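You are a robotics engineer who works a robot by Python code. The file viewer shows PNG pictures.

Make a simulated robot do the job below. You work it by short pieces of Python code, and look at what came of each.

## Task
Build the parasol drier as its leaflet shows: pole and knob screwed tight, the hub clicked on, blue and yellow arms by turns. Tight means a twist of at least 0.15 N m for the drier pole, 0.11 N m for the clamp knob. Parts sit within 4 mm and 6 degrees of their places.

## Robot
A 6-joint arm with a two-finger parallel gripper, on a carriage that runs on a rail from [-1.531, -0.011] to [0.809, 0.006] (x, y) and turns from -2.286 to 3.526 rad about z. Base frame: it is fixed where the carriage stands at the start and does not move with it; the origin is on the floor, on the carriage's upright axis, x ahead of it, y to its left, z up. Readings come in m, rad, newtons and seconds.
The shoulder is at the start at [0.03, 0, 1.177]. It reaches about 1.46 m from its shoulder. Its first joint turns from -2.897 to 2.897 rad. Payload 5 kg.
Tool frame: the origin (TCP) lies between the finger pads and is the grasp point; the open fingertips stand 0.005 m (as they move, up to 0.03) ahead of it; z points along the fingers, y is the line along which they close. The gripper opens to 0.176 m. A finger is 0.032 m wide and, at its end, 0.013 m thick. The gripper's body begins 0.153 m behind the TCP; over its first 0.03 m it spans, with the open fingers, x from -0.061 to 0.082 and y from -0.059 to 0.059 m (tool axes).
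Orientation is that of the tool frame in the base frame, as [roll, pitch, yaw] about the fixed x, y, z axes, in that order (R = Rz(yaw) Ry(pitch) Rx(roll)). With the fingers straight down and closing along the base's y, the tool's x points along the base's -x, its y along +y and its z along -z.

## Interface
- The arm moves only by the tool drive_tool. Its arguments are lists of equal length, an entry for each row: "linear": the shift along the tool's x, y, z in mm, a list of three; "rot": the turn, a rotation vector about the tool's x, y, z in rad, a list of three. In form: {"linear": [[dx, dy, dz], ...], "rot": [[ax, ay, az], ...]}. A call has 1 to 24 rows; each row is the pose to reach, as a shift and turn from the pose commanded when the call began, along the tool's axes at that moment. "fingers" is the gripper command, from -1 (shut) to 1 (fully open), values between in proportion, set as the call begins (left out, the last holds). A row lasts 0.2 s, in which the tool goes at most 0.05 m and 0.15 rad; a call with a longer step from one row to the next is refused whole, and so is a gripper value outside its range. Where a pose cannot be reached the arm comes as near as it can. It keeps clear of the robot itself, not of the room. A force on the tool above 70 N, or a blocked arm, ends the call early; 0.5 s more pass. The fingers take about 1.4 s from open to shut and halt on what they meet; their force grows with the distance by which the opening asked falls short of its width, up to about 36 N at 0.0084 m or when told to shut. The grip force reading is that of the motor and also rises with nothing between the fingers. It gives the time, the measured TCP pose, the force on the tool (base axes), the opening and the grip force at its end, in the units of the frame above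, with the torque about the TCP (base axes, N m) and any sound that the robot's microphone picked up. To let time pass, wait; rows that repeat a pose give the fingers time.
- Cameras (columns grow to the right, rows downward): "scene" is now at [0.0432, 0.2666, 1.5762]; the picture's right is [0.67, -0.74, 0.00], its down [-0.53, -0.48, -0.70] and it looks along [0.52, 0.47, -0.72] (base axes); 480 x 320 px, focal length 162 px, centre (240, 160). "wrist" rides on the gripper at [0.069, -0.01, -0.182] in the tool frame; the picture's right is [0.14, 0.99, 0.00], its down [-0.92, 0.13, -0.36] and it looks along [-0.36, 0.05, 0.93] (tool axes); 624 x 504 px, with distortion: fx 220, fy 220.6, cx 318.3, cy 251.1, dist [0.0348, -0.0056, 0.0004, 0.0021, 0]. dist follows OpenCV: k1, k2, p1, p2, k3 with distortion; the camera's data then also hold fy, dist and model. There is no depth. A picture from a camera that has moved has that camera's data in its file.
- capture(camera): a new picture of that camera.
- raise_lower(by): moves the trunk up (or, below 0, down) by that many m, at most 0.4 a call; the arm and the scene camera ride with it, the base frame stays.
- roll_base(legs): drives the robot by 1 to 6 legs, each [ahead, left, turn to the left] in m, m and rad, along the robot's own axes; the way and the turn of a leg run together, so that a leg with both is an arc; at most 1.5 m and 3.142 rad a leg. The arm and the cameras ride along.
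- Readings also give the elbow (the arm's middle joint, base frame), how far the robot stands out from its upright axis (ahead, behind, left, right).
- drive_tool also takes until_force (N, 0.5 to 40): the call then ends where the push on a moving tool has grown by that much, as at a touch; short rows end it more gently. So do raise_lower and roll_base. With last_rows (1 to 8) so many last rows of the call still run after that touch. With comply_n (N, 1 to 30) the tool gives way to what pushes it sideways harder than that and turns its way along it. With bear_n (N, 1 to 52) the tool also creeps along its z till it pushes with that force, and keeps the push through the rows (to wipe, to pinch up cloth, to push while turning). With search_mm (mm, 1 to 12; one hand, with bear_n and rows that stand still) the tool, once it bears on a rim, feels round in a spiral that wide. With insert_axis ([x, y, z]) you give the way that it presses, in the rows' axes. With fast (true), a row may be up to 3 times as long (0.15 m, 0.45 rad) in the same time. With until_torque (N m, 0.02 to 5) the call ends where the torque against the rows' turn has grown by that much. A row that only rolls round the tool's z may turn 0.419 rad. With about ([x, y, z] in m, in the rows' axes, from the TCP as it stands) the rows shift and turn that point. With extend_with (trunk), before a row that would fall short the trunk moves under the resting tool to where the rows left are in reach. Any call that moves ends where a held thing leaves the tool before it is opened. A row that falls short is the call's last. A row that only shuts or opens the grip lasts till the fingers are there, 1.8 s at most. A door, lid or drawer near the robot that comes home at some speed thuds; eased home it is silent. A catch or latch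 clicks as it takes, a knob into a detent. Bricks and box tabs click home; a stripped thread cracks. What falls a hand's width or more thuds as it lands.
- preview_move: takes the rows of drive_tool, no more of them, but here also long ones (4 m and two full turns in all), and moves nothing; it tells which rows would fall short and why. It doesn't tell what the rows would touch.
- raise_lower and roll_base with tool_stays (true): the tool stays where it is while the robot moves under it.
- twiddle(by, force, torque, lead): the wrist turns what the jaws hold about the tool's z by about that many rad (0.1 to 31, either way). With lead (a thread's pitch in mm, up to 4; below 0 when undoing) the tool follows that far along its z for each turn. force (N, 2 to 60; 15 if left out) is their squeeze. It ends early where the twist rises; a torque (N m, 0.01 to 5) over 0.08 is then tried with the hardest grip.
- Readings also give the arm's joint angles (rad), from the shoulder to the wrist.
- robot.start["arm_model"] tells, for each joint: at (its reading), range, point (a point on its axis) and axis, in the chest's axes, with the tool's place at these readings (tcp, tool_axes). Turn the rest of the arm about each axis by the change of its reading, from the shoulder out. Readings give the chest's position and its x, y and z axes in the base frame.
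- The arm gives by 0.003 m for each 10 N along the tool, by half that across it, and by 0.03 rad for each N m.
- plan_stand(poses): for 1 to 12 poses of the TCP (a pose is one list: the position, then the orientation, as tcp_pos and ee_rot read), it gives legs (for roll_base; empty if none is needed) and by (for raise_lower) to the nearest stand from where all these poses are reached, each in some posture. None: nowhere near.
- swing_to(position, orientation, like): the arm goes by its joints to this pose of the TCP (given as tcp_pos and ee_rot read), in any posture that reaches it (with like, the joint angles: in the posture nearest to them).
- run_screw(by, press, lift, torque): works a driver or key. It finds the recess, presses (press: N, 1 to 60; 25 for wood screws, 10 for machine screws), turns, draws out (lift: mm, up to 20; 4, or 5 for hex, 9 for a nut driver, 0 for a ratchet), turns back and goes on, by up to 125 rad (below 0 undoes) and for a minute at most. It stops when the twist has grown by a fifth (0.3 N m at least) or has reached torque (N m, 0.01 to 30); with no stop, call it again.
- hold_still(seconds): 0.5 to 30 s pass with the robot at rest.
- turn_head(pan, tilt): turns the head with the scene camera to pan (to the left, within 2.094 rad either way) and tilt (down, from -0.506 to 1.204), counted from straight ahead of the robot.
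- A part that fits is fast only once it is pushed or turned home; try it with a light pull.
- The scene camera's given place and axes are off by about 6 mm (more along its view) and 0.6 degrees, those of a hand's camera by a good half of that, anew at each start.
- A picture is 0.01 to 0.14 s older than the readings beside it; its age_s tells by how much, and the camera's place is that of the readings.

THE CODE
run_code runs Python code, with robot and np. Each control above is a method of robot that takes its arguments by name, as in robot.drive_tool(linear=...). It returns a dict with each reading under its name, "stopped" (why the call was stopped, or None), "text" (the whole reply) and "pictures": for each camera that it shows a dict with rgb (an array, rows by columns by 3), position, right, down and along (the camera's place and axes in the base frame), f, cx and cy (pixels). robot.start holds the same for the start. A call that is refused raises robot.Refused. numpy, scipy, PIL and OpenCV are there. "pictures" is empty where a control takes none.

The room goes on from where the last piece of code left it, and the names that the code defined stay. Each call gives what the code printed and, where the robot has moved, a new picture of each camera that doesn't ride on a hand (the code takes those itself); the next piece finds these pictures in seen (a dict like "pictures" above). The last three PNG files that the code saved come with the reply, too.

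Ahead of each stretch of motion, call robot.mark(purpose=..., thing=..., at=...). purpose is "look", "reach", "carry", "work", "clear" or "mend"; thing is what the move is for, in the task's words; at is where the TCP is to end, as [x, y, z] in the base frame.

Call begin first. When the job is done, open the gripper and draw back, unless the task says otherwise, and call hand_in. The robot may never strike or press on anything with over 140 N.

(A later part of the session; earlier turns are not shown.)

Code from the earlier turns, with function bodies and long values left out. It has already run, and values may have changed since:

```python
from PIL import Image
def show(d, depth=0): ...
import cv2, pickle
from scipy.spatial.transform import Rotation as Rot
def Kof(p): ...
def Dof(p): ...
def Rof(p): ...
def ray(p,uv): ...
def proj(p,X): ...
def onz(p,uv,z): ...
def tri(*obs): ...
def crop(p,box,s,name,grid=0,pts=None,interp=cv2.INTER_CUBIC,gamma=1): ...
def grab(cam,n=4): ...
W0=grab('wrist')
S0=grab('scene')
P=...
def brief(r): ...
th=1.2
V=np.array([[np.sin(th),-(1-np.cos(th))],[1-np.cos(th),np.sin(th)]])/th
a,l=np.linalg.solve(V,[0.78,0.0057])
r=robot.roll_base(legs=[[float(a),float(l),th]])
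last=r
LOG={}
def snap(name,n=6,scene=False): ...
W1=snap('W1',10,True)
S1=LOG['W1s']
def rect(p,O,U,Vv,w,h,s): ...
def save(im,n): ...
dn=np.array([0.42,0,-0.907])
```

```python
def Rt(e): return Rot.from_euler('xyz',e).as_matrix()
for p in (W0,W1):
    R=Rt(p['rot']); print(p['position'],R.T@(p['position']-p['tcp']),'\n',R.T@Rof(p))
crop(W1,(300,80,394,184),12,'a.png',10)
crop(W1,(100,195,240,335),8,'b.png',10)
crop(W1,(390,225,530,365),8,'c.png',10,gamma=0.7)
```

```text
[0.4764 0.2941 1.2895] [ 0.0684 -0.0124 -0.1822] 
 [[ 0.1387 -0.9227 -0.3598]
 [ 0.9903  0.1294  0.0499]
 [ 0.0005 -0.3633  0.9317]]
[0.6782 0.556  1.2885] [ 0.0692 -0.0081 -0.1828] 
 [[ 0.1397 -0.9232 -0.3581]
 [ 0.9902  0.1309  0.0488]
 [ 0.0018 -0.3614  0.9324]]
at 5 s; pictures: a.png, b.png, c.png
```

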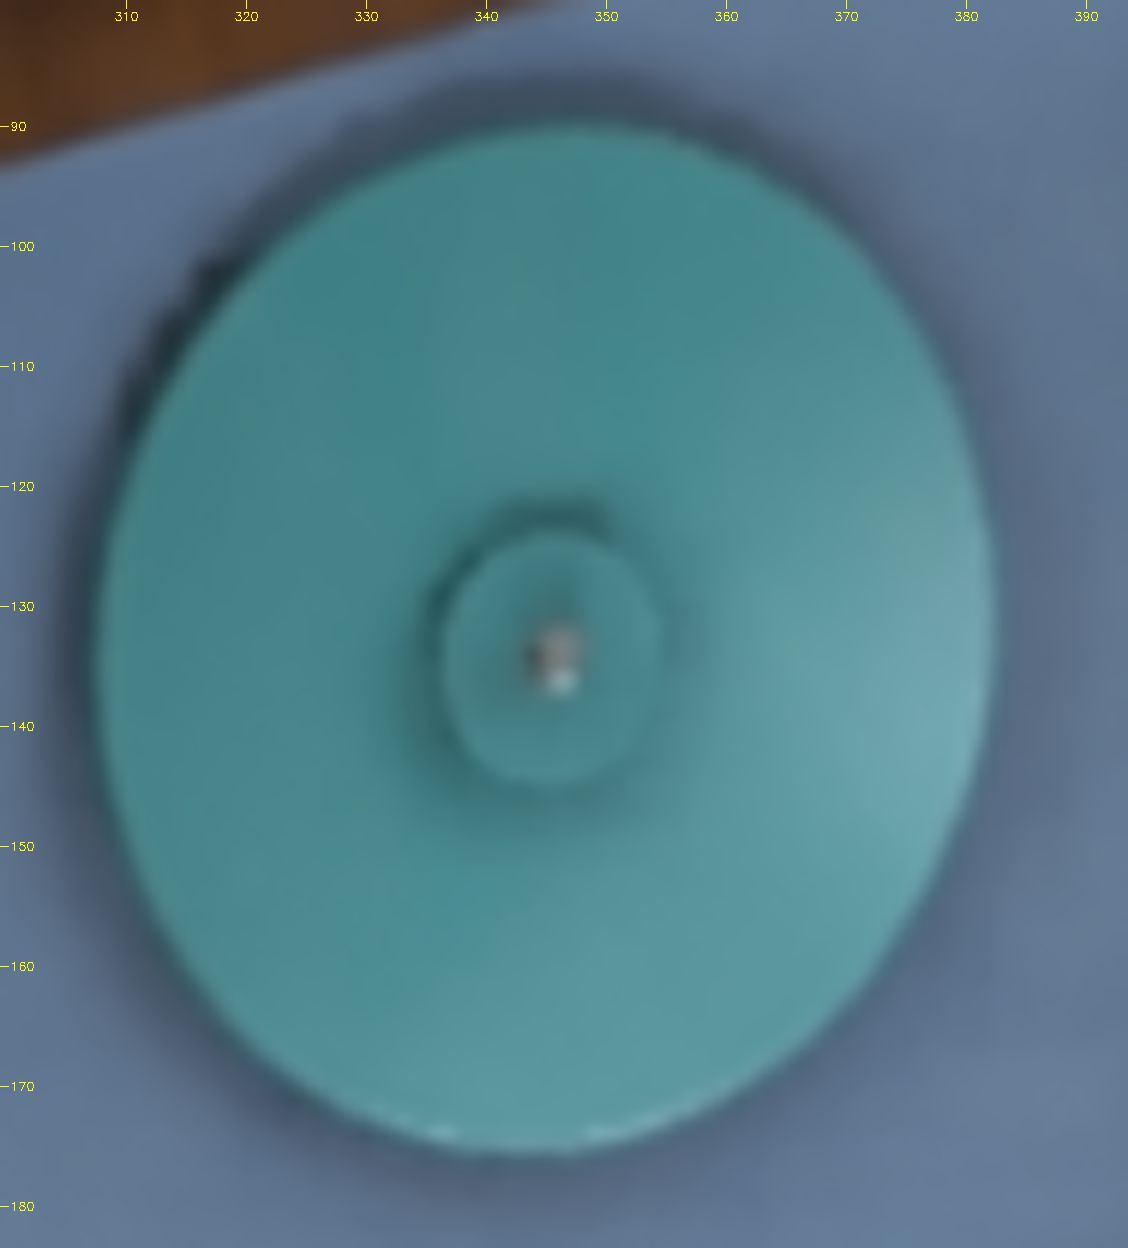

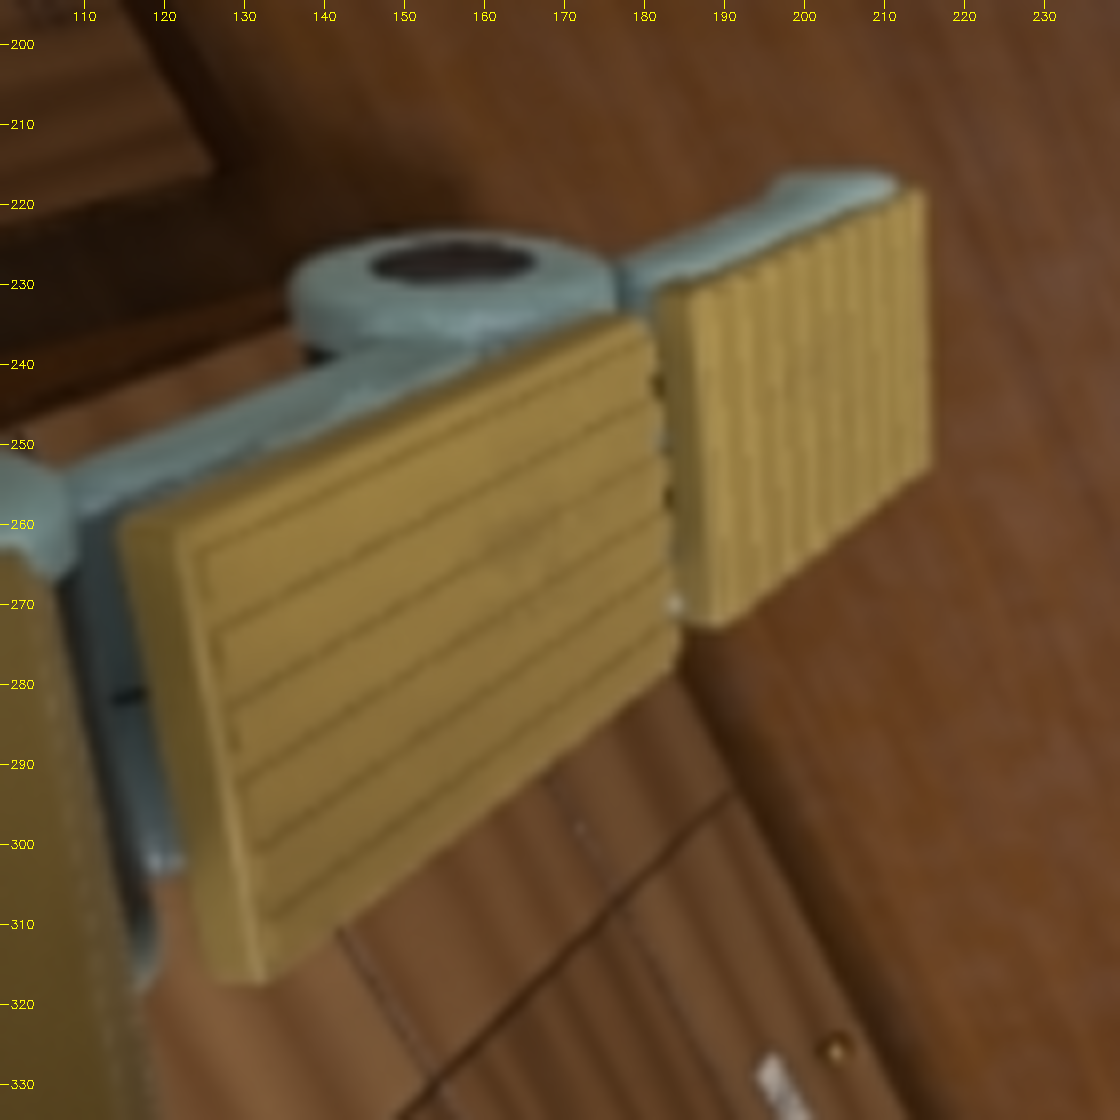

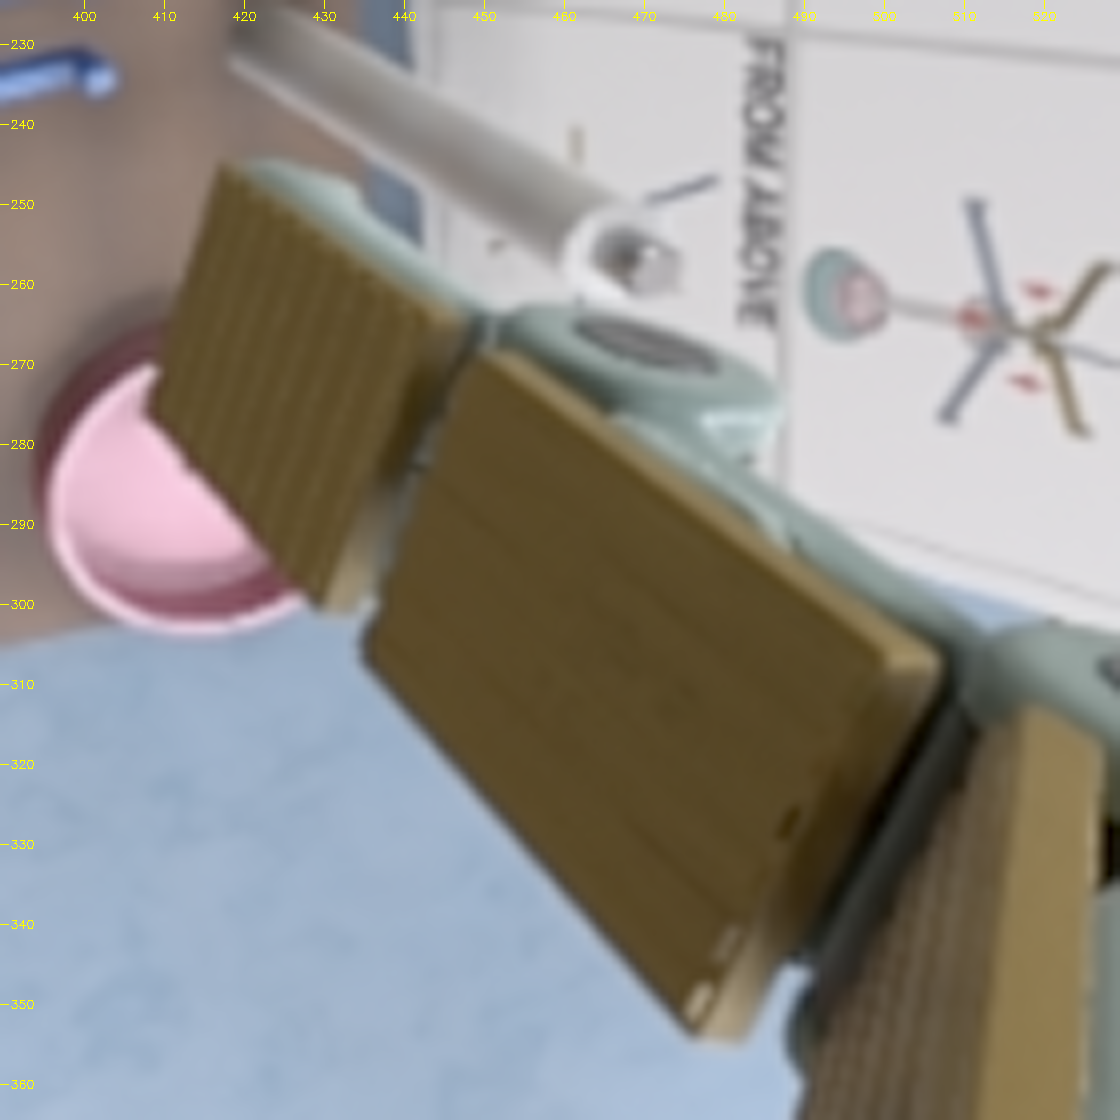

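```python
from scipy.optimize import least_squares
Rc0=np.array([[0.1385,-0.9229,-0.3594],[0.9904,0.1293,0.0500],[0.0,-0.3629,0.9318]]);u,s,v=np.linalg.svd(Rc0);Rc0=u@v
tc0=np.array([0.069,-0.010,-0.182])
def toolcam(Rc=None,tc=None):
    Rc=Rc0 if Rc is None else Rc; tc=tc0 if tc is None else tc
    p={k:W1[k] for k in ('f','fy','cx','cy','dist')}; p.update(position=tc,right=Rc[:,0],down=Rc[:,1],along=Rc[:,2]); return p
TC=toolcam()
def onplane(p,uv,n,c):
    o,d=ray(p,uv); n=np.array(n,float); return o+d*(c-o@n)/(d@n)
for uv in [(215.2,217.8),(216,252.6),(186,230),(189,273.3)]: print(onplane(TC,uv,[0,1,0],-0.088))
for uv in [(416.8,244.2),(407.2,276),(442.5,263.5),(430,301.5)]: print(onplane(TC,uv,[0,1,0],0.088))
def fitcirc(obs,x0,fixz=False):
    def f(x):
        out=[]
        for p,uvs in obs:
            for uv in uvs:
                X=onz(p,uv,x0[2] if fixz else x[2]); out.append(np.hypot(*(X[:2]-x[:2]))-x[3])
        return np.array(out)*1000
    s=least_squares(f,x0); return s.x,np.round(np.std(s.fun),2)
def un(pts,x0,y0,s): return [((x+.5)/s-.5+x0,(y+.5)/s-.5+y0) for x,y in pts]
print(fitcirc([(W0,un([(1070,335),(1095,388),(1150,407),(1220,388),(1290,338),(1340,265),(1250,167),(1120,235),(1085,282)],350,160,5)),(W1,un([(743,805),(760,855),(810,895),(870,906),(950,885),(770,725),(830,672)],290,175,7))],[0.5,0.89,0.81,0.045]))
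print('basket',tri((W0,(581.3,215.8)),(S1,(275,164.7))))
print('pole top',tri((W0,(623,206)),(W1,(466.5,256.5))))
print('pole bot',tri((W0,(527,192.5)),(W1,(423,229.5))))
print('knob top',tri((W0,(572,259)),(W1,(378.2,298.3))))
print('hub top',tri((W0,(585,307.5)),(W1,(342.8,333.3))))
```

```text
[ 0.0174 -0.088  -0.0036]
[-0.0132 -0.088  -0.0041]
[ 0.019  -0.088  -0.0457]
[-0.0117 -0.088  -0.0462]
[0.0146 0.088  0.0084]
[-0.0175  0.088   0.0073]
[ 0.0153  0.088  -0.0352]
[-0.0158  0.088  -0.0372]
(array([0.5064, 0.8844, 0.8068, 0.0505]), np.float64(0.91))
basket (array([0.509 , 0.9651, 0.7222]), [array([ 1.1, -0.5]), array([0.2, 0.2])])
pole top (array([0.4748, 0.7479, 0.9484]), [array([ 1.6, -0.4]), array([-0.9, -0.5])])
pole bot (array([0.4736, 0.7477, 0.7882]), [array([ 0.3, -0.1]), array([-0.2, -0.1])])
knob top (array([0.6016, 0.8977, 0.8073]), [array([-0.2,  0.1]), array([0.1, 0.1])])
hub top (array([0.7092, 0.9672, 0.8284]), [array([-0.,  0.]), array([0., 0.])])
at 5 s; pictures: none, as the robot has not moved
```

```python
def Rdown(yaw): return Rt([np.pi,0,yaw])
CP=np.array([0.6952,0.6243,1.1066]); CY=np.pi+1.2   # commanded TCP and (unwrapped) yaw
def fing(w): return float(np.clip(2*w/0.176-1,-1,1))
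def rows_for(wps,step=0.04,astep=0.14,ease=True,smooth=0):
    P=np.array([list(CP)+[CY]]+[list(w) for w in wps],float)
    d=np.diff(P,axis=0); L=np.maximum(np.linalg.norm(d[:,:3],axis=1)/step,np.abs(d[:,3])/astep); s=np.r_[0,np.cumsum(L)]
    n=max(1,int(np.ceil(s[-1]-1e-6)))
    w=np.ones(n)
    if ease and n>=2: w=np.r_[0.5,np.ones(n-1),0.5]
    t=np.cumsum(w)/w.sum()*s[-1]
    return np.array([np.interp(t,s,P[:,k]) for k in range(4)]).T
def torows(Q):
    R=Rdown(CY)
    lin=[(R.T@(q[:3]-CP)*1000).round(3).tolist() for q in Q]; rot=[[0.,0.,float(-(q[3]-CY))] for q in Q]
    return lin,rot
def short(r):
    keep=[l for l in r['text'].split('\n') if not l.startswith(('elbow','trunk','robot x','stands','chest','head pan'))]
    print(' | '.join(keep))
def go(wps,w=None,step=0.04,astep=0.14,ease=True,hold=0,Q=None,**kw):
    global CP,CY,last
    if Q is None: Q=rows_for(wps,step,astep,ease)
    Q=np.array(list(Q)+[Q[-1]]*hold)
    while len(Q):
        q,Q=Q[:24],Q[24:]
        lin,rot=torows(q)
        a=dict(linear=lin,rot=rot,**kw)
        if w is not None: a['fingers']=fing(w)
        last=robot.drive_tool(**a)
        if last['stopped']:
            CP=np.array(last['tcp_pos']); y=last['ee_rot'][2]; m=(CY+q[-1][3])/2; CY=m+(y-m+np.pi)%(2*np.pi)-np.pi
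            print('STOPPED',last['stopped']); break
        CP=q[-1][:3].copy();CY=float(q[-1][3])
    short(last); print('cmd',CP,round((CY+np.pi)%(2*np.pi)-np.pi,4),'err mm',((np.array(last['tcp_pos'])-CP)*1000).round(1))
    return last
def snap(name,n=6,scene=False):
    p=grab('wrist',n); p['tcp']=np.array(last['tcp_pos']); p['rot']=np.array(last['ee_rot']); p['opening']=last['opening']; p['cp']=CP.copy(); p['cyaw']=CY; p['q']=np.array(last['joint angles']); LOG[name]=p
    if scene: LOG[name+'s']=grab('scene',n)
    R=Rof(p)@Rc0.T
    print(name,'tcp by cam - cmd mm',((p['position']-R@tc0-CP)*1000).round(1),'rot mrad',(Rot.from_matrix(R@Rdown(CY).T).as_rotvec()*1000).round(1))
    return p
W1['cp']=CP.copy();W1['cyaw']=CY;W1['q']=np.array(last['joint angles']);W0['cp']=np.array([0.5456,0.3052,1.1066]);W0['cyaw']=np.pi
rad=np.radians
lin,rot=torows(np.array([[0.60,0.80,1.02,rad(235)],[0.506,0.886,0.9,rad(225)],[0.506,0.886,0.80,rad(225)],[0.615,0.515,0.9,rad(225)],[0.615,0.515,0.82,rad(225)]]))
print(robot.preview_move(linear=lin,rot=rot)['text'])
robot.mark(purpose='reach',thing='pink basket',at=[0.506,0.886,0.81])
go([[0.60,0.80,1.0,rad(235)]],w=0.13)
W2=snap('W2'); crop(W2,(0,0,624,420),2.4,'a.png',50)
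```

```text
every row is in reach
clock: 6.5 | tcp_pos: [0.6012, 0.8008, 0.9982] | ee_rot: [-3.134, -0.005, -2.181] | force: [0.3, 1.5, -0.4] | ft_torque: [-0.02, -0.03, 0.02] | opening: 0.1293 | grip_force: 0.1 | joint angles: [-0.616, 0.688, 0.0, 1.723, -0.002, 0.744, 0.859] | joints allow a turn about the tool's z of: [2.094, -3.84]
cmd [0.6 0.8 1. ] -2.1817 err mm [ 1.2  0.8 -1.8]
W2 tcp by cam - cmd mm [ 0.6  1.2 -1.8] rot mrad [-10.7  -2.9  -1.2]
at 6 s; pictures: scene, a.png
```

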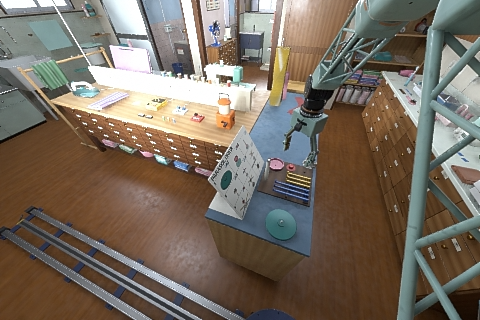

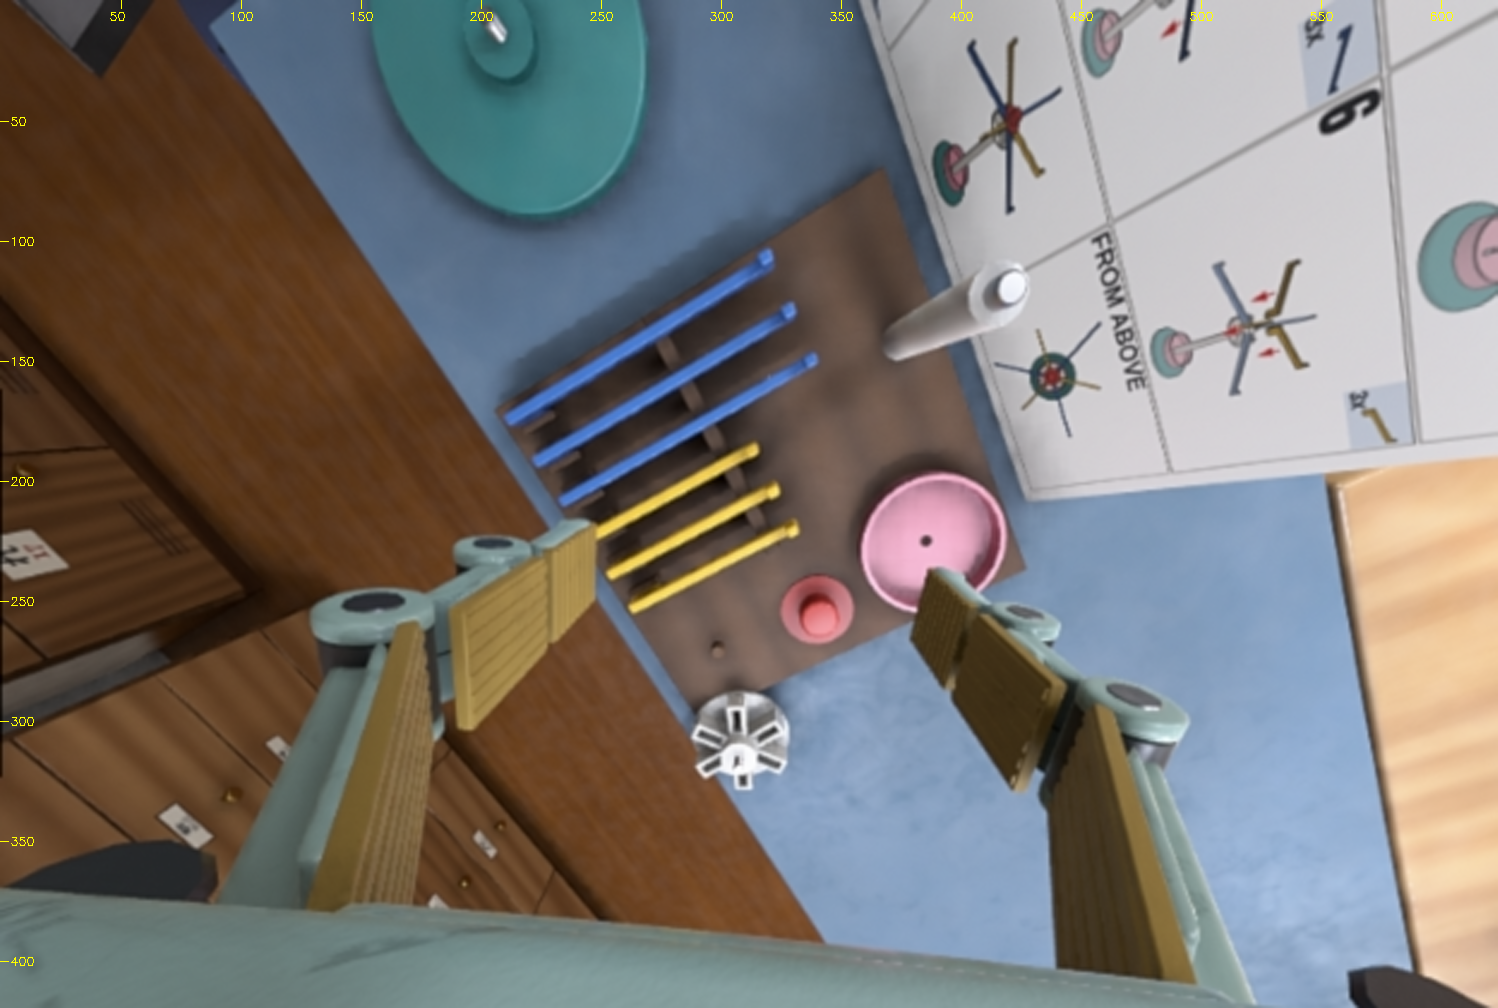

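```python
print('hole',tri((W0,(581.3,215.8)),(W2,(385.5,225))))
print('spigot top',tri((W1,(471.5,258)),(W2,(421,119))))
go([[0.507,0.886,0.875,rad(225)]])
W3=snap('W3'); crop(W3,(0,0,624,420),2.4,'a.png',50)
crop(W2,(280,180,430,335),8,'b.png',10)
```

```text
hole (array([0.5072, 0.8819, 0.7908]), [array([-0.4,  0.3]), array([ 0.5, -0.1])])
spigot top (array([0.4742, 0.7466, 0.9606]), [array([-0.6,  0.2]), array([ 0.9, -0.9])])
clock: 8.1 | tcp_pos: [0.5079, 0.8864, 0.8762] | ee_rot: [-3.134, 0.0, -2.357] | force: [-1.1, 1.3, -0.4] | ft_torque: [0.06, 0.0, 0.0] | opening: 0.1293 | grip_force: 0.1 | joint angles: [-0.696, 0.941, 0.0, 1.457, -0.005, 0.752, 1.115] | joints allow a turn about the tool's z of: [1.92, -4.014]
cmd [0.507 0.886 0.875] -2.3562 err mm [0.9 0.4 1.2]
W3 tcp by cam - cmd mm [-0.8  2.   0.7] rot mrad [-7.  -5.6 -1. ]
at 8 s; pictures: scene, a.png, b.png
```

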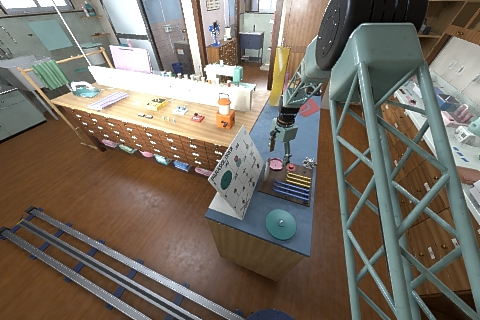

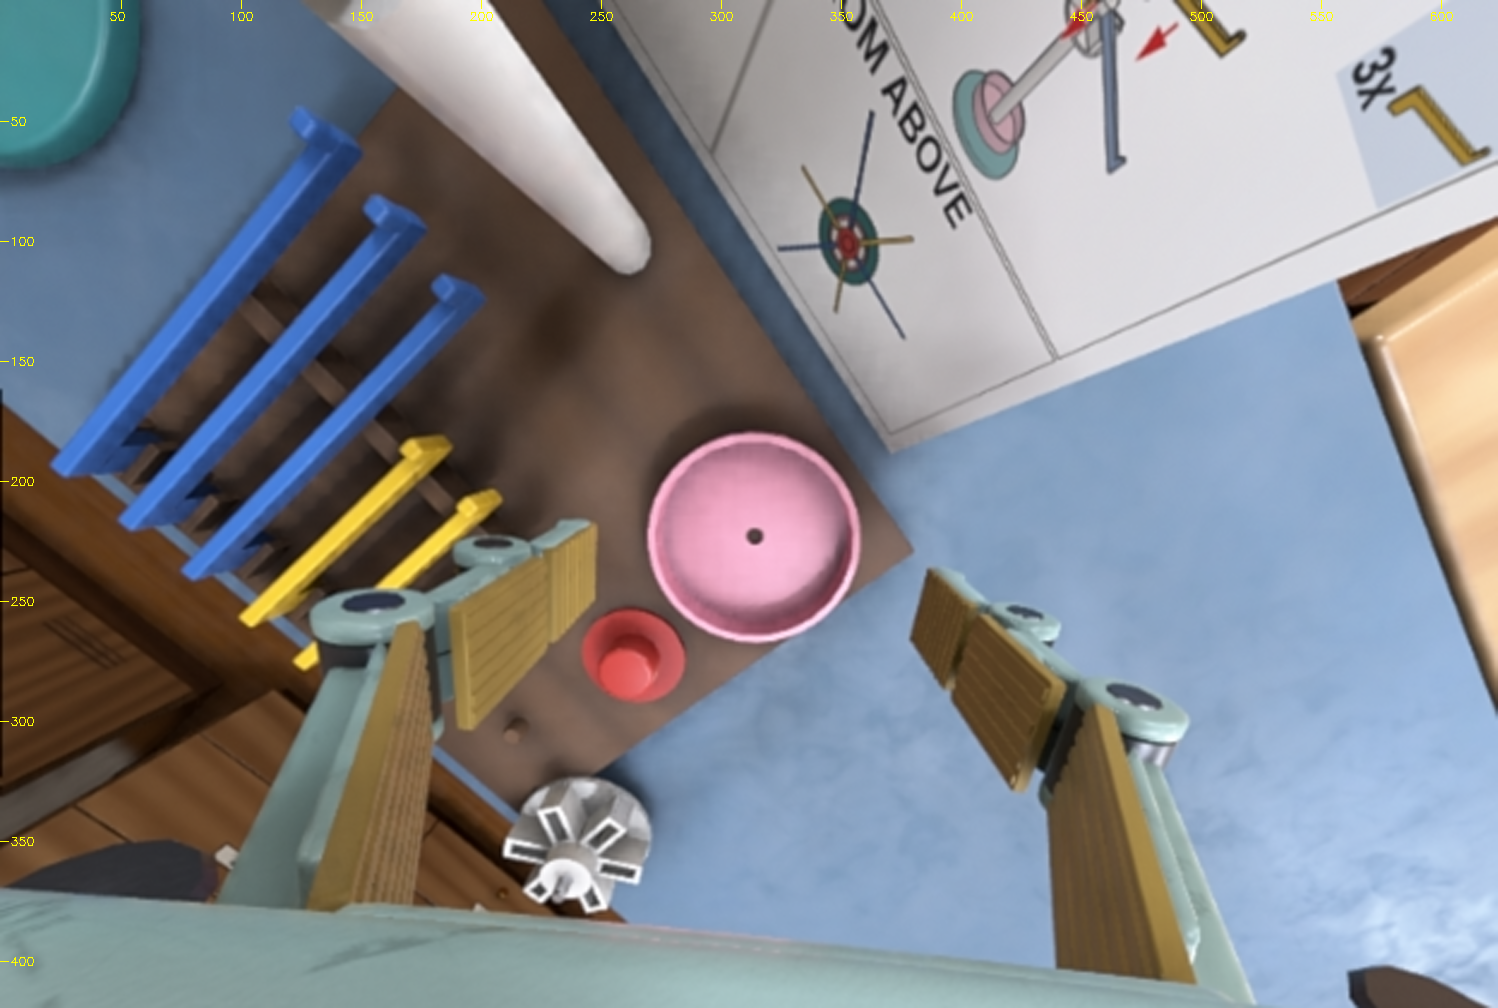

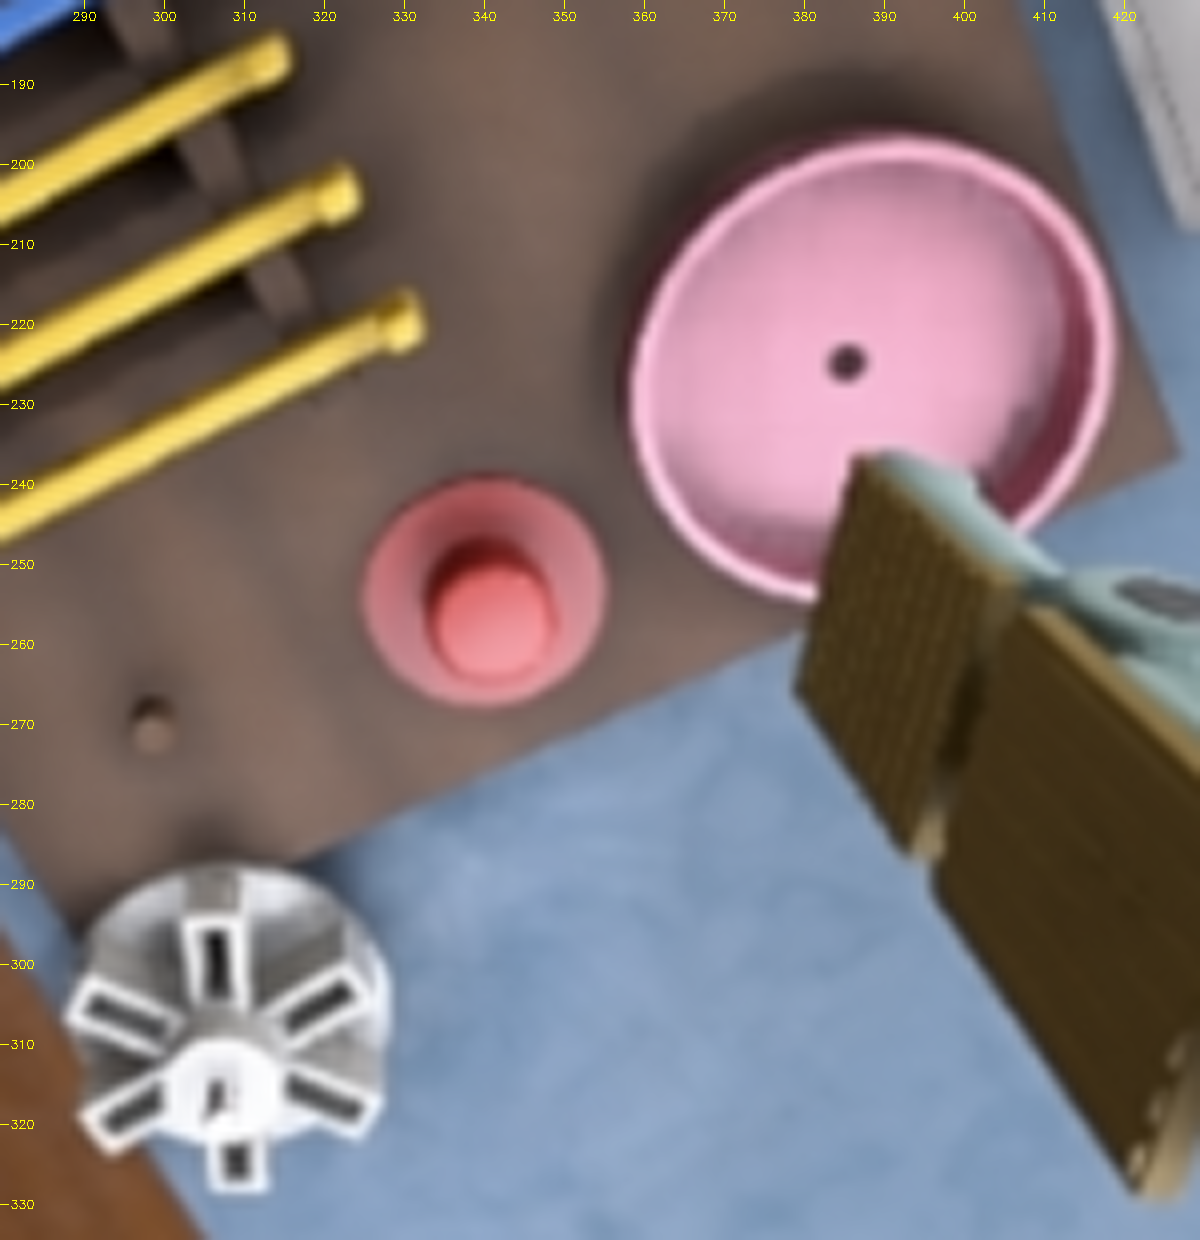

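```python
dn=np.array([0.5,0,-0.866]); LO=np.array([0.4326,0.45,0.7796])-dn*0.33
ims=[rect(p,LO,[0,1,0],dn,0.46,0.34,1500) for p in (W0,W1,W2,W3)]
save(np.vstack([np.hstack(ims[:2]),np.hstack(ims[2:])]),'a.png')
ims=[rect(p,[0.40,0.40,0.775],[0,1,0],[1,0,0],0.75,0.40,1000) for p in (W0,W1,W2,W3)]
save(np.vstack([np.hstack(ims[:2]),np.hstack(ims[2:])]),'b.png')
crop(W3,(195,240,305,390),9,'c.png',10)
```

```text
at 8 s; pictures: a.png, b.png, c.png
```

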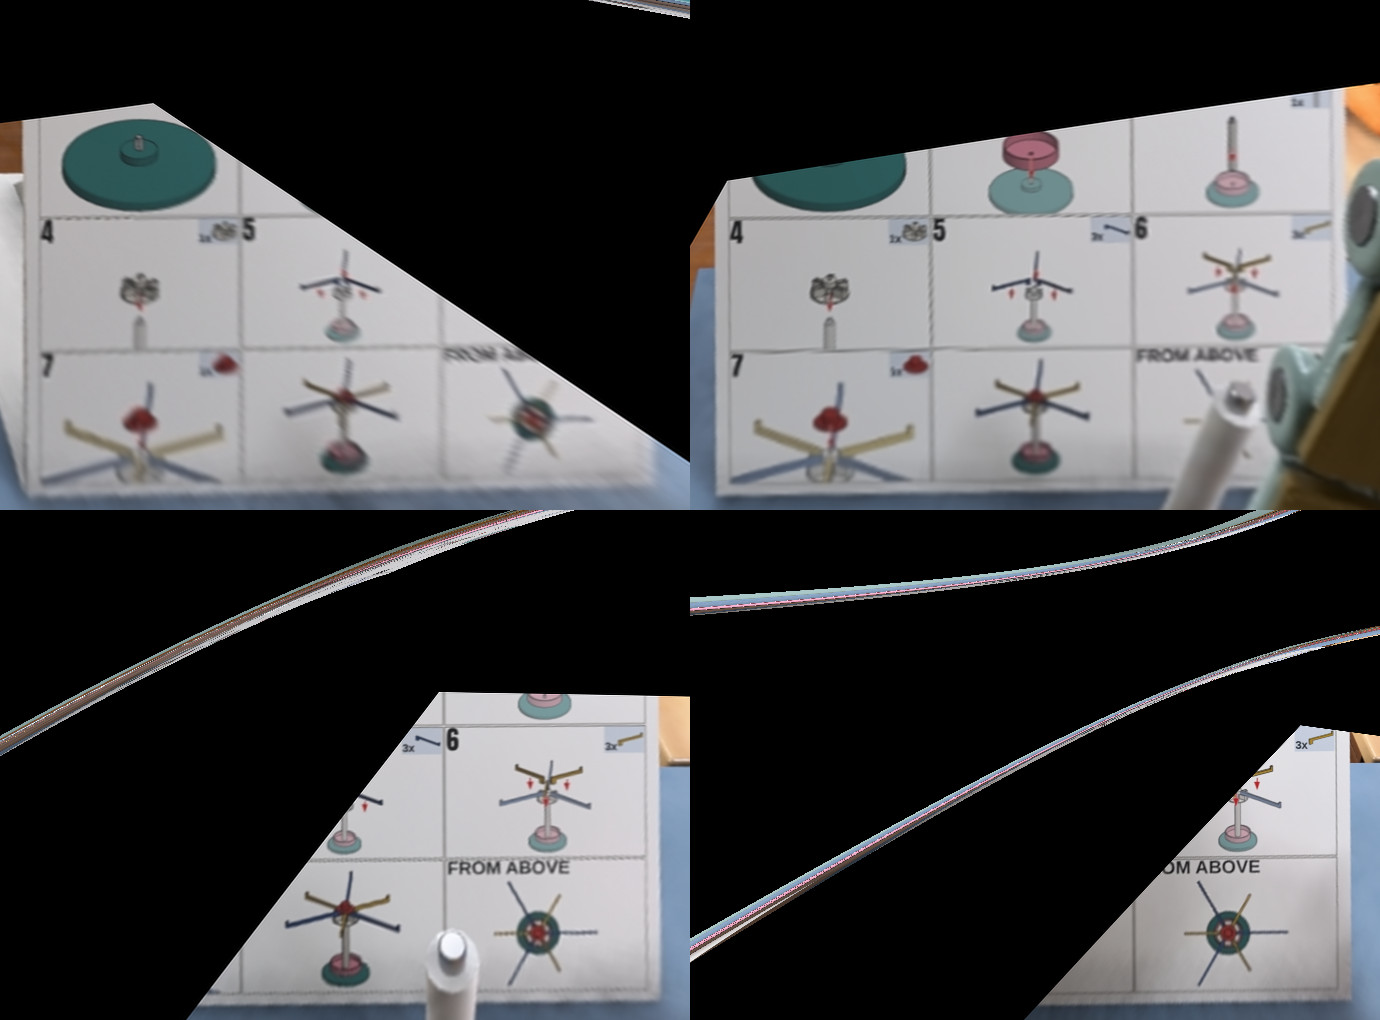

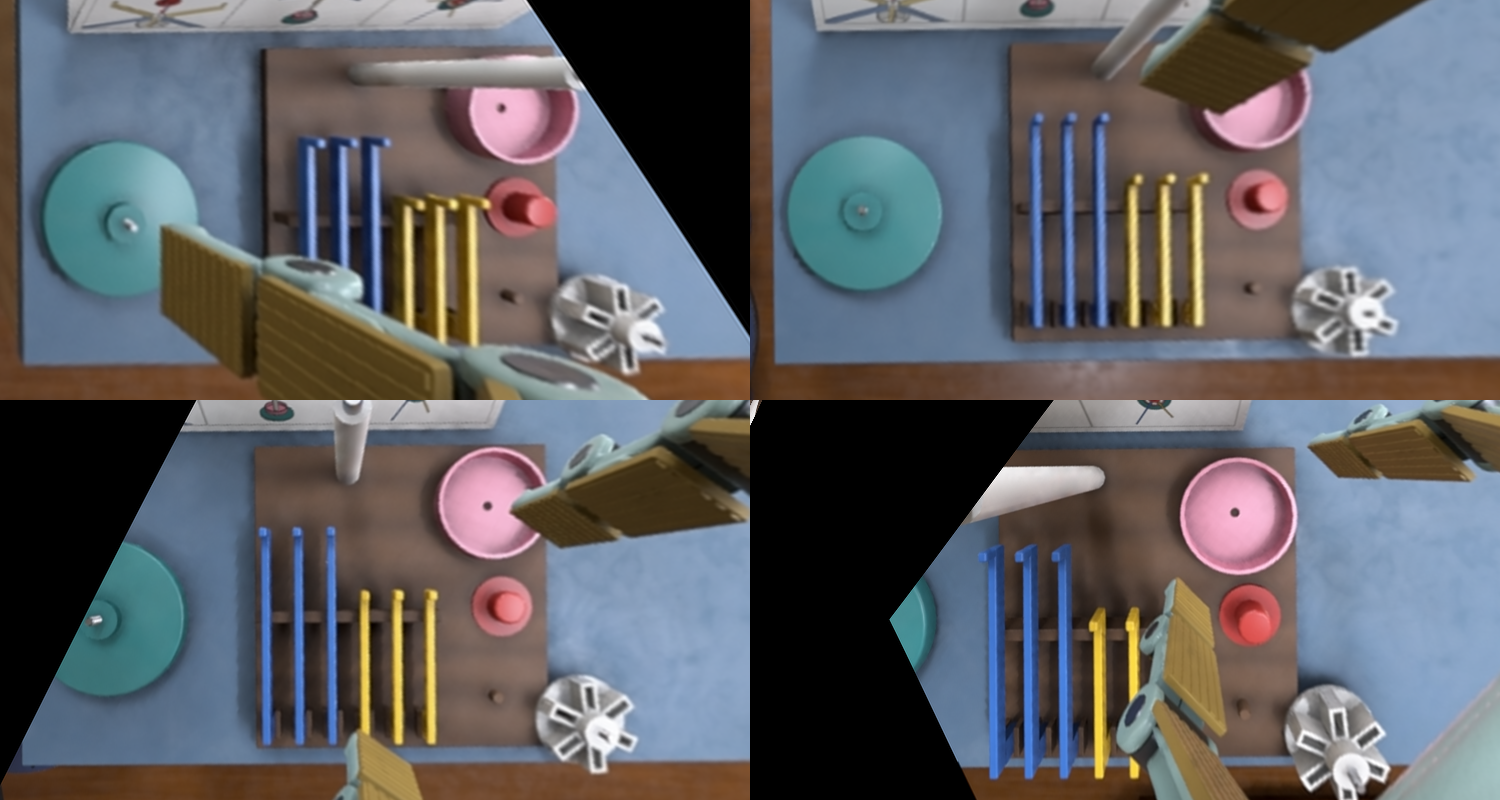

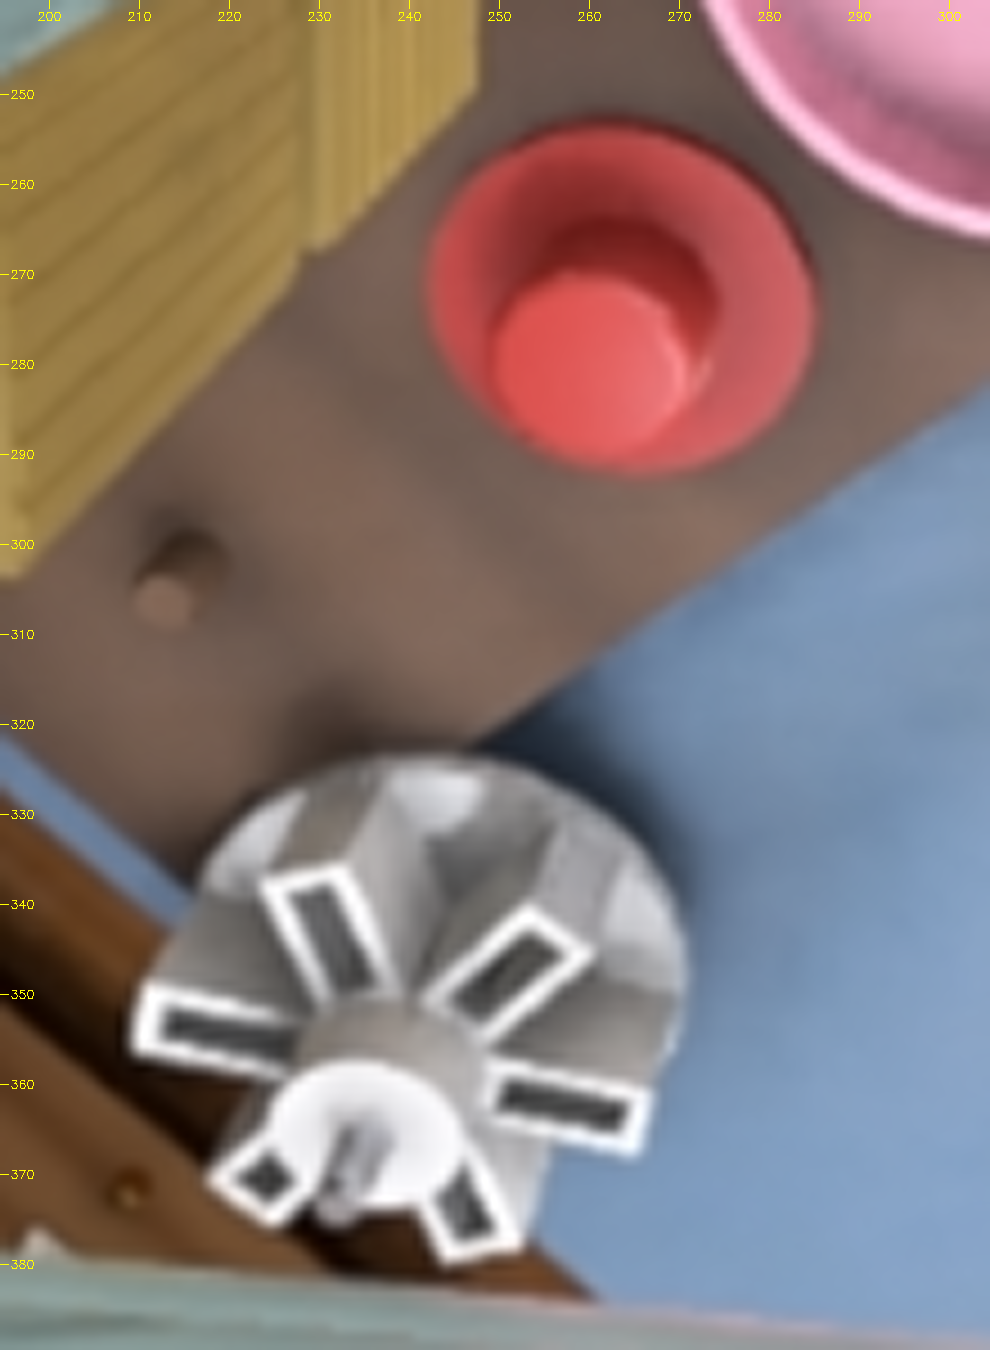

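```python
from scipy.sparse import lil_matrix
from scipy import ndimage as ndi
def P2(p,X):
    c=(np.asarray(X,float)-np.asarray(p['position']))@(p['R'] if 'R' in p else Rof(p)); x=c[...,0]/c[...,2];y=c[...,1]/c[...,2]
    k1,k2,p1,p2,k3=Dof(p); r2=x*x+y*y; g=1+k1*r2+k2*r2*r2
    xd=x*g+2*p1*x*y+p2*(r2+2*x*x); yd=y*g+p1*(r2+2*y*y)+2*p2*x*y
    return np.stack([xd*p['f']+p['cx'],yd*p.get('fy',p['f'])+p['cy']],-1)
def visible(p,X,m=8):
    c=(np.asarray(X)-p['position'])@Rof(p)
    if c[2]<=0.02 or np.hypot(c[0],c[1])/c[2]>1.75: return False
    u,v=P2(p,X); return m<u<624-m and m<v<365+u*0.085-m
def gsd(p,X,U,V):
    J=np.array([P2(p,X+U*1e-3)-P2(p,X),P2(p,X+V*1e-3)-P2(p,X)])/1e-3
    return 1/np.linalg.svd(J)[1]
def gray(im): return im@np.array([0.4,0.4,0.2],np.float32)
def match(pa,pb,X,U,V,hw=7,srch=4,thr=0.9):
    ga,gb=gsd(pa,X,U,V),gsd(pb,X,U,V); g=max(ga.mean(),gb.mean()); s=3/g; n=hw*3; m=n+srch*3
    A=gray(rect(pa,X-(U+V)*n/s,U,V,(2*n+1.5)/s,(2*n+1.5)/s,s)); B=gray(rect(pb,X-(U+V)*m/s,U,V,(2*m+1.5)/s,(2*m+1.5)/s,s))
    A=ndi.gaussian_filter(A,np.sqrt(max(0,1-(ga.mean()/g)**2)*2.4**2+.5));B=ndi.gaussian_filter(B,np.sqrt(max(0,1-(gb.mean()/g)**2)*2.4**2+.5))
    C=cv2.matchTemplate(B,A,cv2.TM_CCOEFF_NORMED); j,i=np.unravel_index(C.argmax(),C.shape)
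    if C[j,i]<thr or min(i,j)<2 or max(i,j)>C.shape[0]-3: return None
    c=C[j-1:j+2,i-1:i+2].astype(float); gr=np.array([c[1,2]-c[1,0],c[2,1]-c[0,1]])/2
    H=np.array([[c[1,2]+c[1,0]-2*c[1,1],(c[2,2]+c[0,0]-c[0,2]-c[2,0])/4],[0,c[2,1]+c[0,1]-2*c[1,1]]]);H[1,0]=H[0,1]
    ev=np.linalg.eigvalsh(-H)
    if ev[0]<0.006: return None
    d=-np.linalg.solve(H,gr)+[i-srch*3,j-srch*3]
    return P2(pb,X+(U*d[0]+V*d[1])/s)
CAM={}
def cam(n): return CAM.get(n,LOG[n])
EY=np.array([0,1.,0]);EX=np.array([1.,0,0]);EZ=np.array([0,0,1.])
TR=[]
def tracks_on(names,O,U,V,w,h,s,kind,refs=None,excl=None,mind=14,q=0.03,thr=0.9,hw=7,mx=80):
    out=[]
    for a in (refs or names):
        im=gray(rect(cam(a),O,U,V,w,h,s))
        mask=np.ones(im.shape,np.uint8)
        if excl is not None:
            uu,vv=np.meshgrid(np.arange(im.shape[1])/s,np.arange(im.shape[0])/s); mask=(~excl(O+uu[...,None]*U+vv[...,None]*V)).astype(np.uint8)
        pts=cv2.goodFeaturesToTrack(ndi.gaussian_filter(im,1.5),400,q,mind,blockSize=9,mask=mask)
        if pts is None: continue
        k=0
        for u,v in pts[:,0]:
            X=O+U*u/s+V*v/s
            if not visible(cam(a),X) or any(np.linalg.norm(X-t['X'])<mind/s*0.8 for t in out): continue
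            ob={a:P2(cam(a),X)}
            for b in names:
                if b!=a and visible(cam(b),X):
                    uv=match(cam(a),cam(b),X,U,V,thr=thr,hw=hw)
                    if uv is not None: ob[b]=uv
            if len(ob)>1: out.append(dict(X=X,obs=ob,kind=kind,U=U,V=V,sig=0.25)); k+=1
            if k>=mx: break
    return out
names=['W0','W1','W2','W3']
TR=tracks_on(names,LO+EY*0.03,EY,dn,0.40,0.325,1500,'leaf',refs=names[::-1])
TR+=tracks_on(names,np.array([0.28,0.97,0.775]),EY,EX,0.6,0.46,800,'table',refs=names[::-1],q=0.0001,thr=0.85,hw=10,excl=lambda X:(X[...,0]>0.65)&(X[...,1]<1.08))
TR+=tracks_on(names,np.array([0.0,-0.6,0.0]),EY,EX,2.0,1.7,250,'floor',q=0.0003,thr=0.9,hw=10)
from collections import Counter
print(Counter((t['kind'],tuple(sorted(t['obs']))) for t in TR))
def blob(p,uv,r=5,dark=True):
    for it in range(4):
        u,v=int(round(uv[0])),int(round(uv[1])); g=gray(p['rgb'][v-r:v+r+1,u-r:u+r+1].astype(np.float32)); yy,xx=np.mgrid[v-r:v+r+1,u-r:u+r+1]
        d=np.hypot(xx-uv[0],yy-uv[1]); bg=np.median(g[(d>r-1)&(d<r+.5)]); wt=(bg-g) if dark else (g-bg); wt=np.clip(wt-0.15*wt.max(),0,None)*(d<r)
        uv=np.array([(wt*xx).sum(),(wt*yy).sum()])/wt.sum()
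    return uv
def addpt(kind,obs,sig=0.4):
    X,e=tri(*[(cam(n),uv) for n,uv in obs.items()]); TR.append(dict(X=X,obs={n:np.array(uv,float) for n,uv in obs.items()},kind=kind,sig=sig)); print(kind,X,e)
addpt('baskethole',{'W0':blob(W0,(581.3,215.8)),'W2':blob(W2,(385,224.5)),'W3':blob(W3,(314,223),7)},0.15)
def sheet(Xs,names,r=12,s=9,fn='a.png',gamma=1):
    rows=[]
    for n in names:
        row=[]
        for X in Xs:
            p=cam(n); t=np.zeros(((2*r+1)*s,(2*r+1)*s,3),np.uint8)
            if visible(p,X,2):
                uv=P2(p,X); M=np.array([[1/s,0,uv[0]-((2*r+1)*s-1)/2/s],[0,1/s,uv[1]-((2*r+1)*s-1)/2/s]])
                t=cv2.warpAffine(p['rgb'].astype(np.float32),M,t.shape[:2],flags=cv2.INTER_CUBIC|cv2.WARP_INVERSE_MAP)
                t=(255*(np.clip(t,0,255)/255)**gamma).astype(np.uint8)
                c=((2*r+1)*s-1)//2; cv2.circle(t,(c,c),2,(255,0,255),-1)
            t[0]=255;t[:,0]=255
            row.append(t)
        rows.append(np.hstack(row))
    save(np.vstack(rows),fn)
XS=[np.array(x) for x in [(0.7633,0.4246,0.7751),(0.4485,0.6579,0.7845),(0.448,0.941,0.7845),(0.74,0.66,0.7845),(0.6149,0.5153,0.8099),(0.688,0.888,0.797)]]
sheet(XS,names)
```

```text
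Counter({('leaf', ('W0', 'W1')): 48, ('floor', ('W0', 'W1', 'W2')): 43, ('table', ('W2', 'W3')): 33, ('table', ('W1', 'W2')): 29, ('floor', ('W1', 'W2')): 25, ('floor', ('W0', 'W1')): 18, ('leaf', ('W0', 'W1', 'W2')): 16, ('leaf', ('W1', 'W2')): 14, ('table', ('W1', 'W2', 'W3')): 13, ('table', ('W1', 'W3')): 11, ('leaf', ('W0', 'W2', 'W3')): 9, ('leaf', ('W2', 'W3')): 9, ('leaf', ('W1', 'W2', 'W3')): 8, ('table', ('W0', 'W1', 'W2')): 2, ('floor', ('W0', 'W2')): 2, ('leaf', ('W0', 'W3')): 1})
baskethole [0.508  0.8812 0.7921] [array([-0.3,  0.6]), array([0.2, 0. ]), array([ 0.6, -0.7])]
at 8 s; pictures: a.png
```

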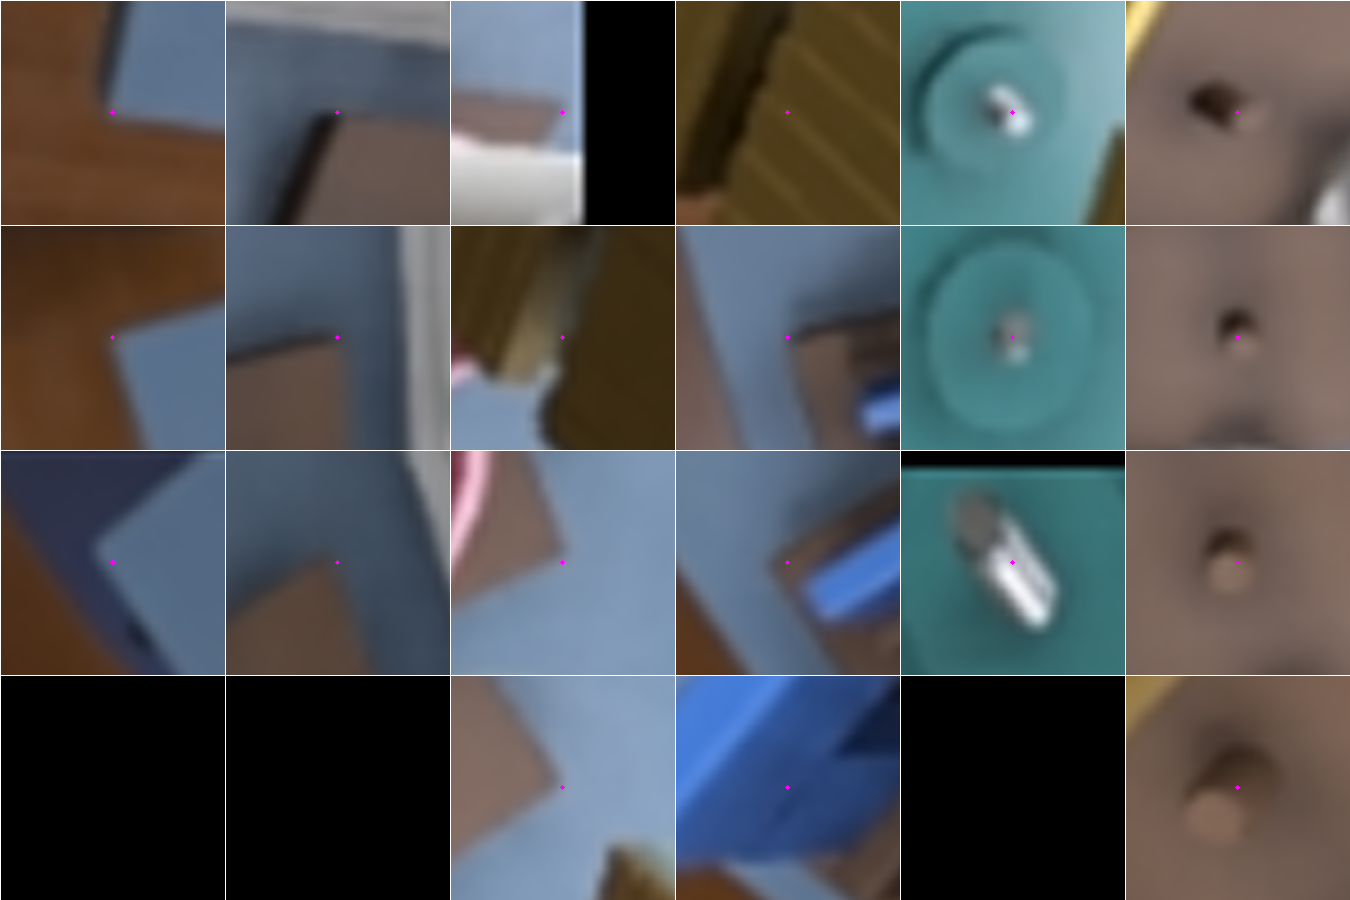

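```python
def fromsheet(Xs,names,i,j,x,y,r=12,s=9):
    T=(2*r+1)*s; return P2(cam(names[j]),Xs[i])+(np.array([x-i*T,y-j*T])-(T-1)/2)/s
F=lambda i,j,x,y: fromsheet(XS,names,i,j,x,y)
addpt('table',{'W0':F(0,0,107,121),'W1':F(0,1,109,334),'W2':F(0,2,92,548)})
addpt('tray',{'W0':F(1,0,341,113),'W1':F(1,1,337,339),'W2':F(1,2,329,552)})
addpt('tray',{'W0':F(2,0,566,102),'W2':F(2,2,570,559),'W3':F(2,3,564,784)})
addpt('tray',{'W1':F(3,1,788,341),'W2':F(3,2,765,566)})
def cap(p,uv,r=(16,9)):
    u,v=int(uv[0]),int(uv[1]); c=cv2.resize(p['rgb'][v-r[1]:v+r[1]+1,u-r[0]:u+r[0]+1].astype(np.float32),None,fx=6,fy=6,interpolation=cv2.INTER_CUBIC)
    g=(c[...,1]-c[...,0]); g0=g[r[1]*6+3,r[0]*6+3]; m=g<(g0+np.percentile(g,75))/2
    m=ndi.binary_opening(m,iterations=3); l,n=ndi.label(m); m=ndi.binary_fill_holes(l==l[r[1]*6+3,r[0]*6+3]); y,x=ndi.center_of_mass(m)
    c[m^ndi.binary_erosion(m)]=(255,0,255)
    return np.array([(x+.5)/6-.5+u-r[0],(y+.5)/6-.5+v-r[1]]),c
CAPS=[];tiles=[]
for p,a,b in [(W1,(155.5,226.7),(470,267)),(W1,(73,256.5),(541.5,313.5)),(W3,(204.5,226),(426,255)),(W3,(155,250.5),(471.5,290))]:
    ua,ca=cap(p,a,(26,12));ub,cb=cap(p,b,(26,12));CAPS.append((ua,ub));tiles.append(np.hstack([ca,cb]));print(ua,ub)
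save(np.vstack(tiles)*1.3,'a.png')
crop(W3,(180,205,260,315),10,'b.png',10);crop(W3,(370,225,450,335),10,'c.png',10,gamma=.7)
```

```text
table [0.7641 0.4237 0.7772] [array([ 0.3, -0.4]), array([-0.5, -0.4]), array([-0.2,  0.1])]
tray [0.4494 0.6572 0.7869] [array([-0.1,  0.4]), array([ 0.1, -0.3]), array([0.5, 0.3])]
tray [0.4465 0.941  0.7842] [array([-0.2,  0.4]), array([-0.2, -0. ]), array([ 0.7, -0.4])]
tray [0.7397 0.6599 0.7927] [array([-0.2,  0.3]), array([ 0.2, -0.5])]
[152.2909 222.0379] [475.9756 262.961 ]
[ 70.7337 251.3606] [549.843  309.0517]
[198.8633 222.1614] [426.8722 255.1296]
[153.6121 244.6391] [472.7535 290.2376]
at 8 s; pictures: a.png, b.png, c.png
```

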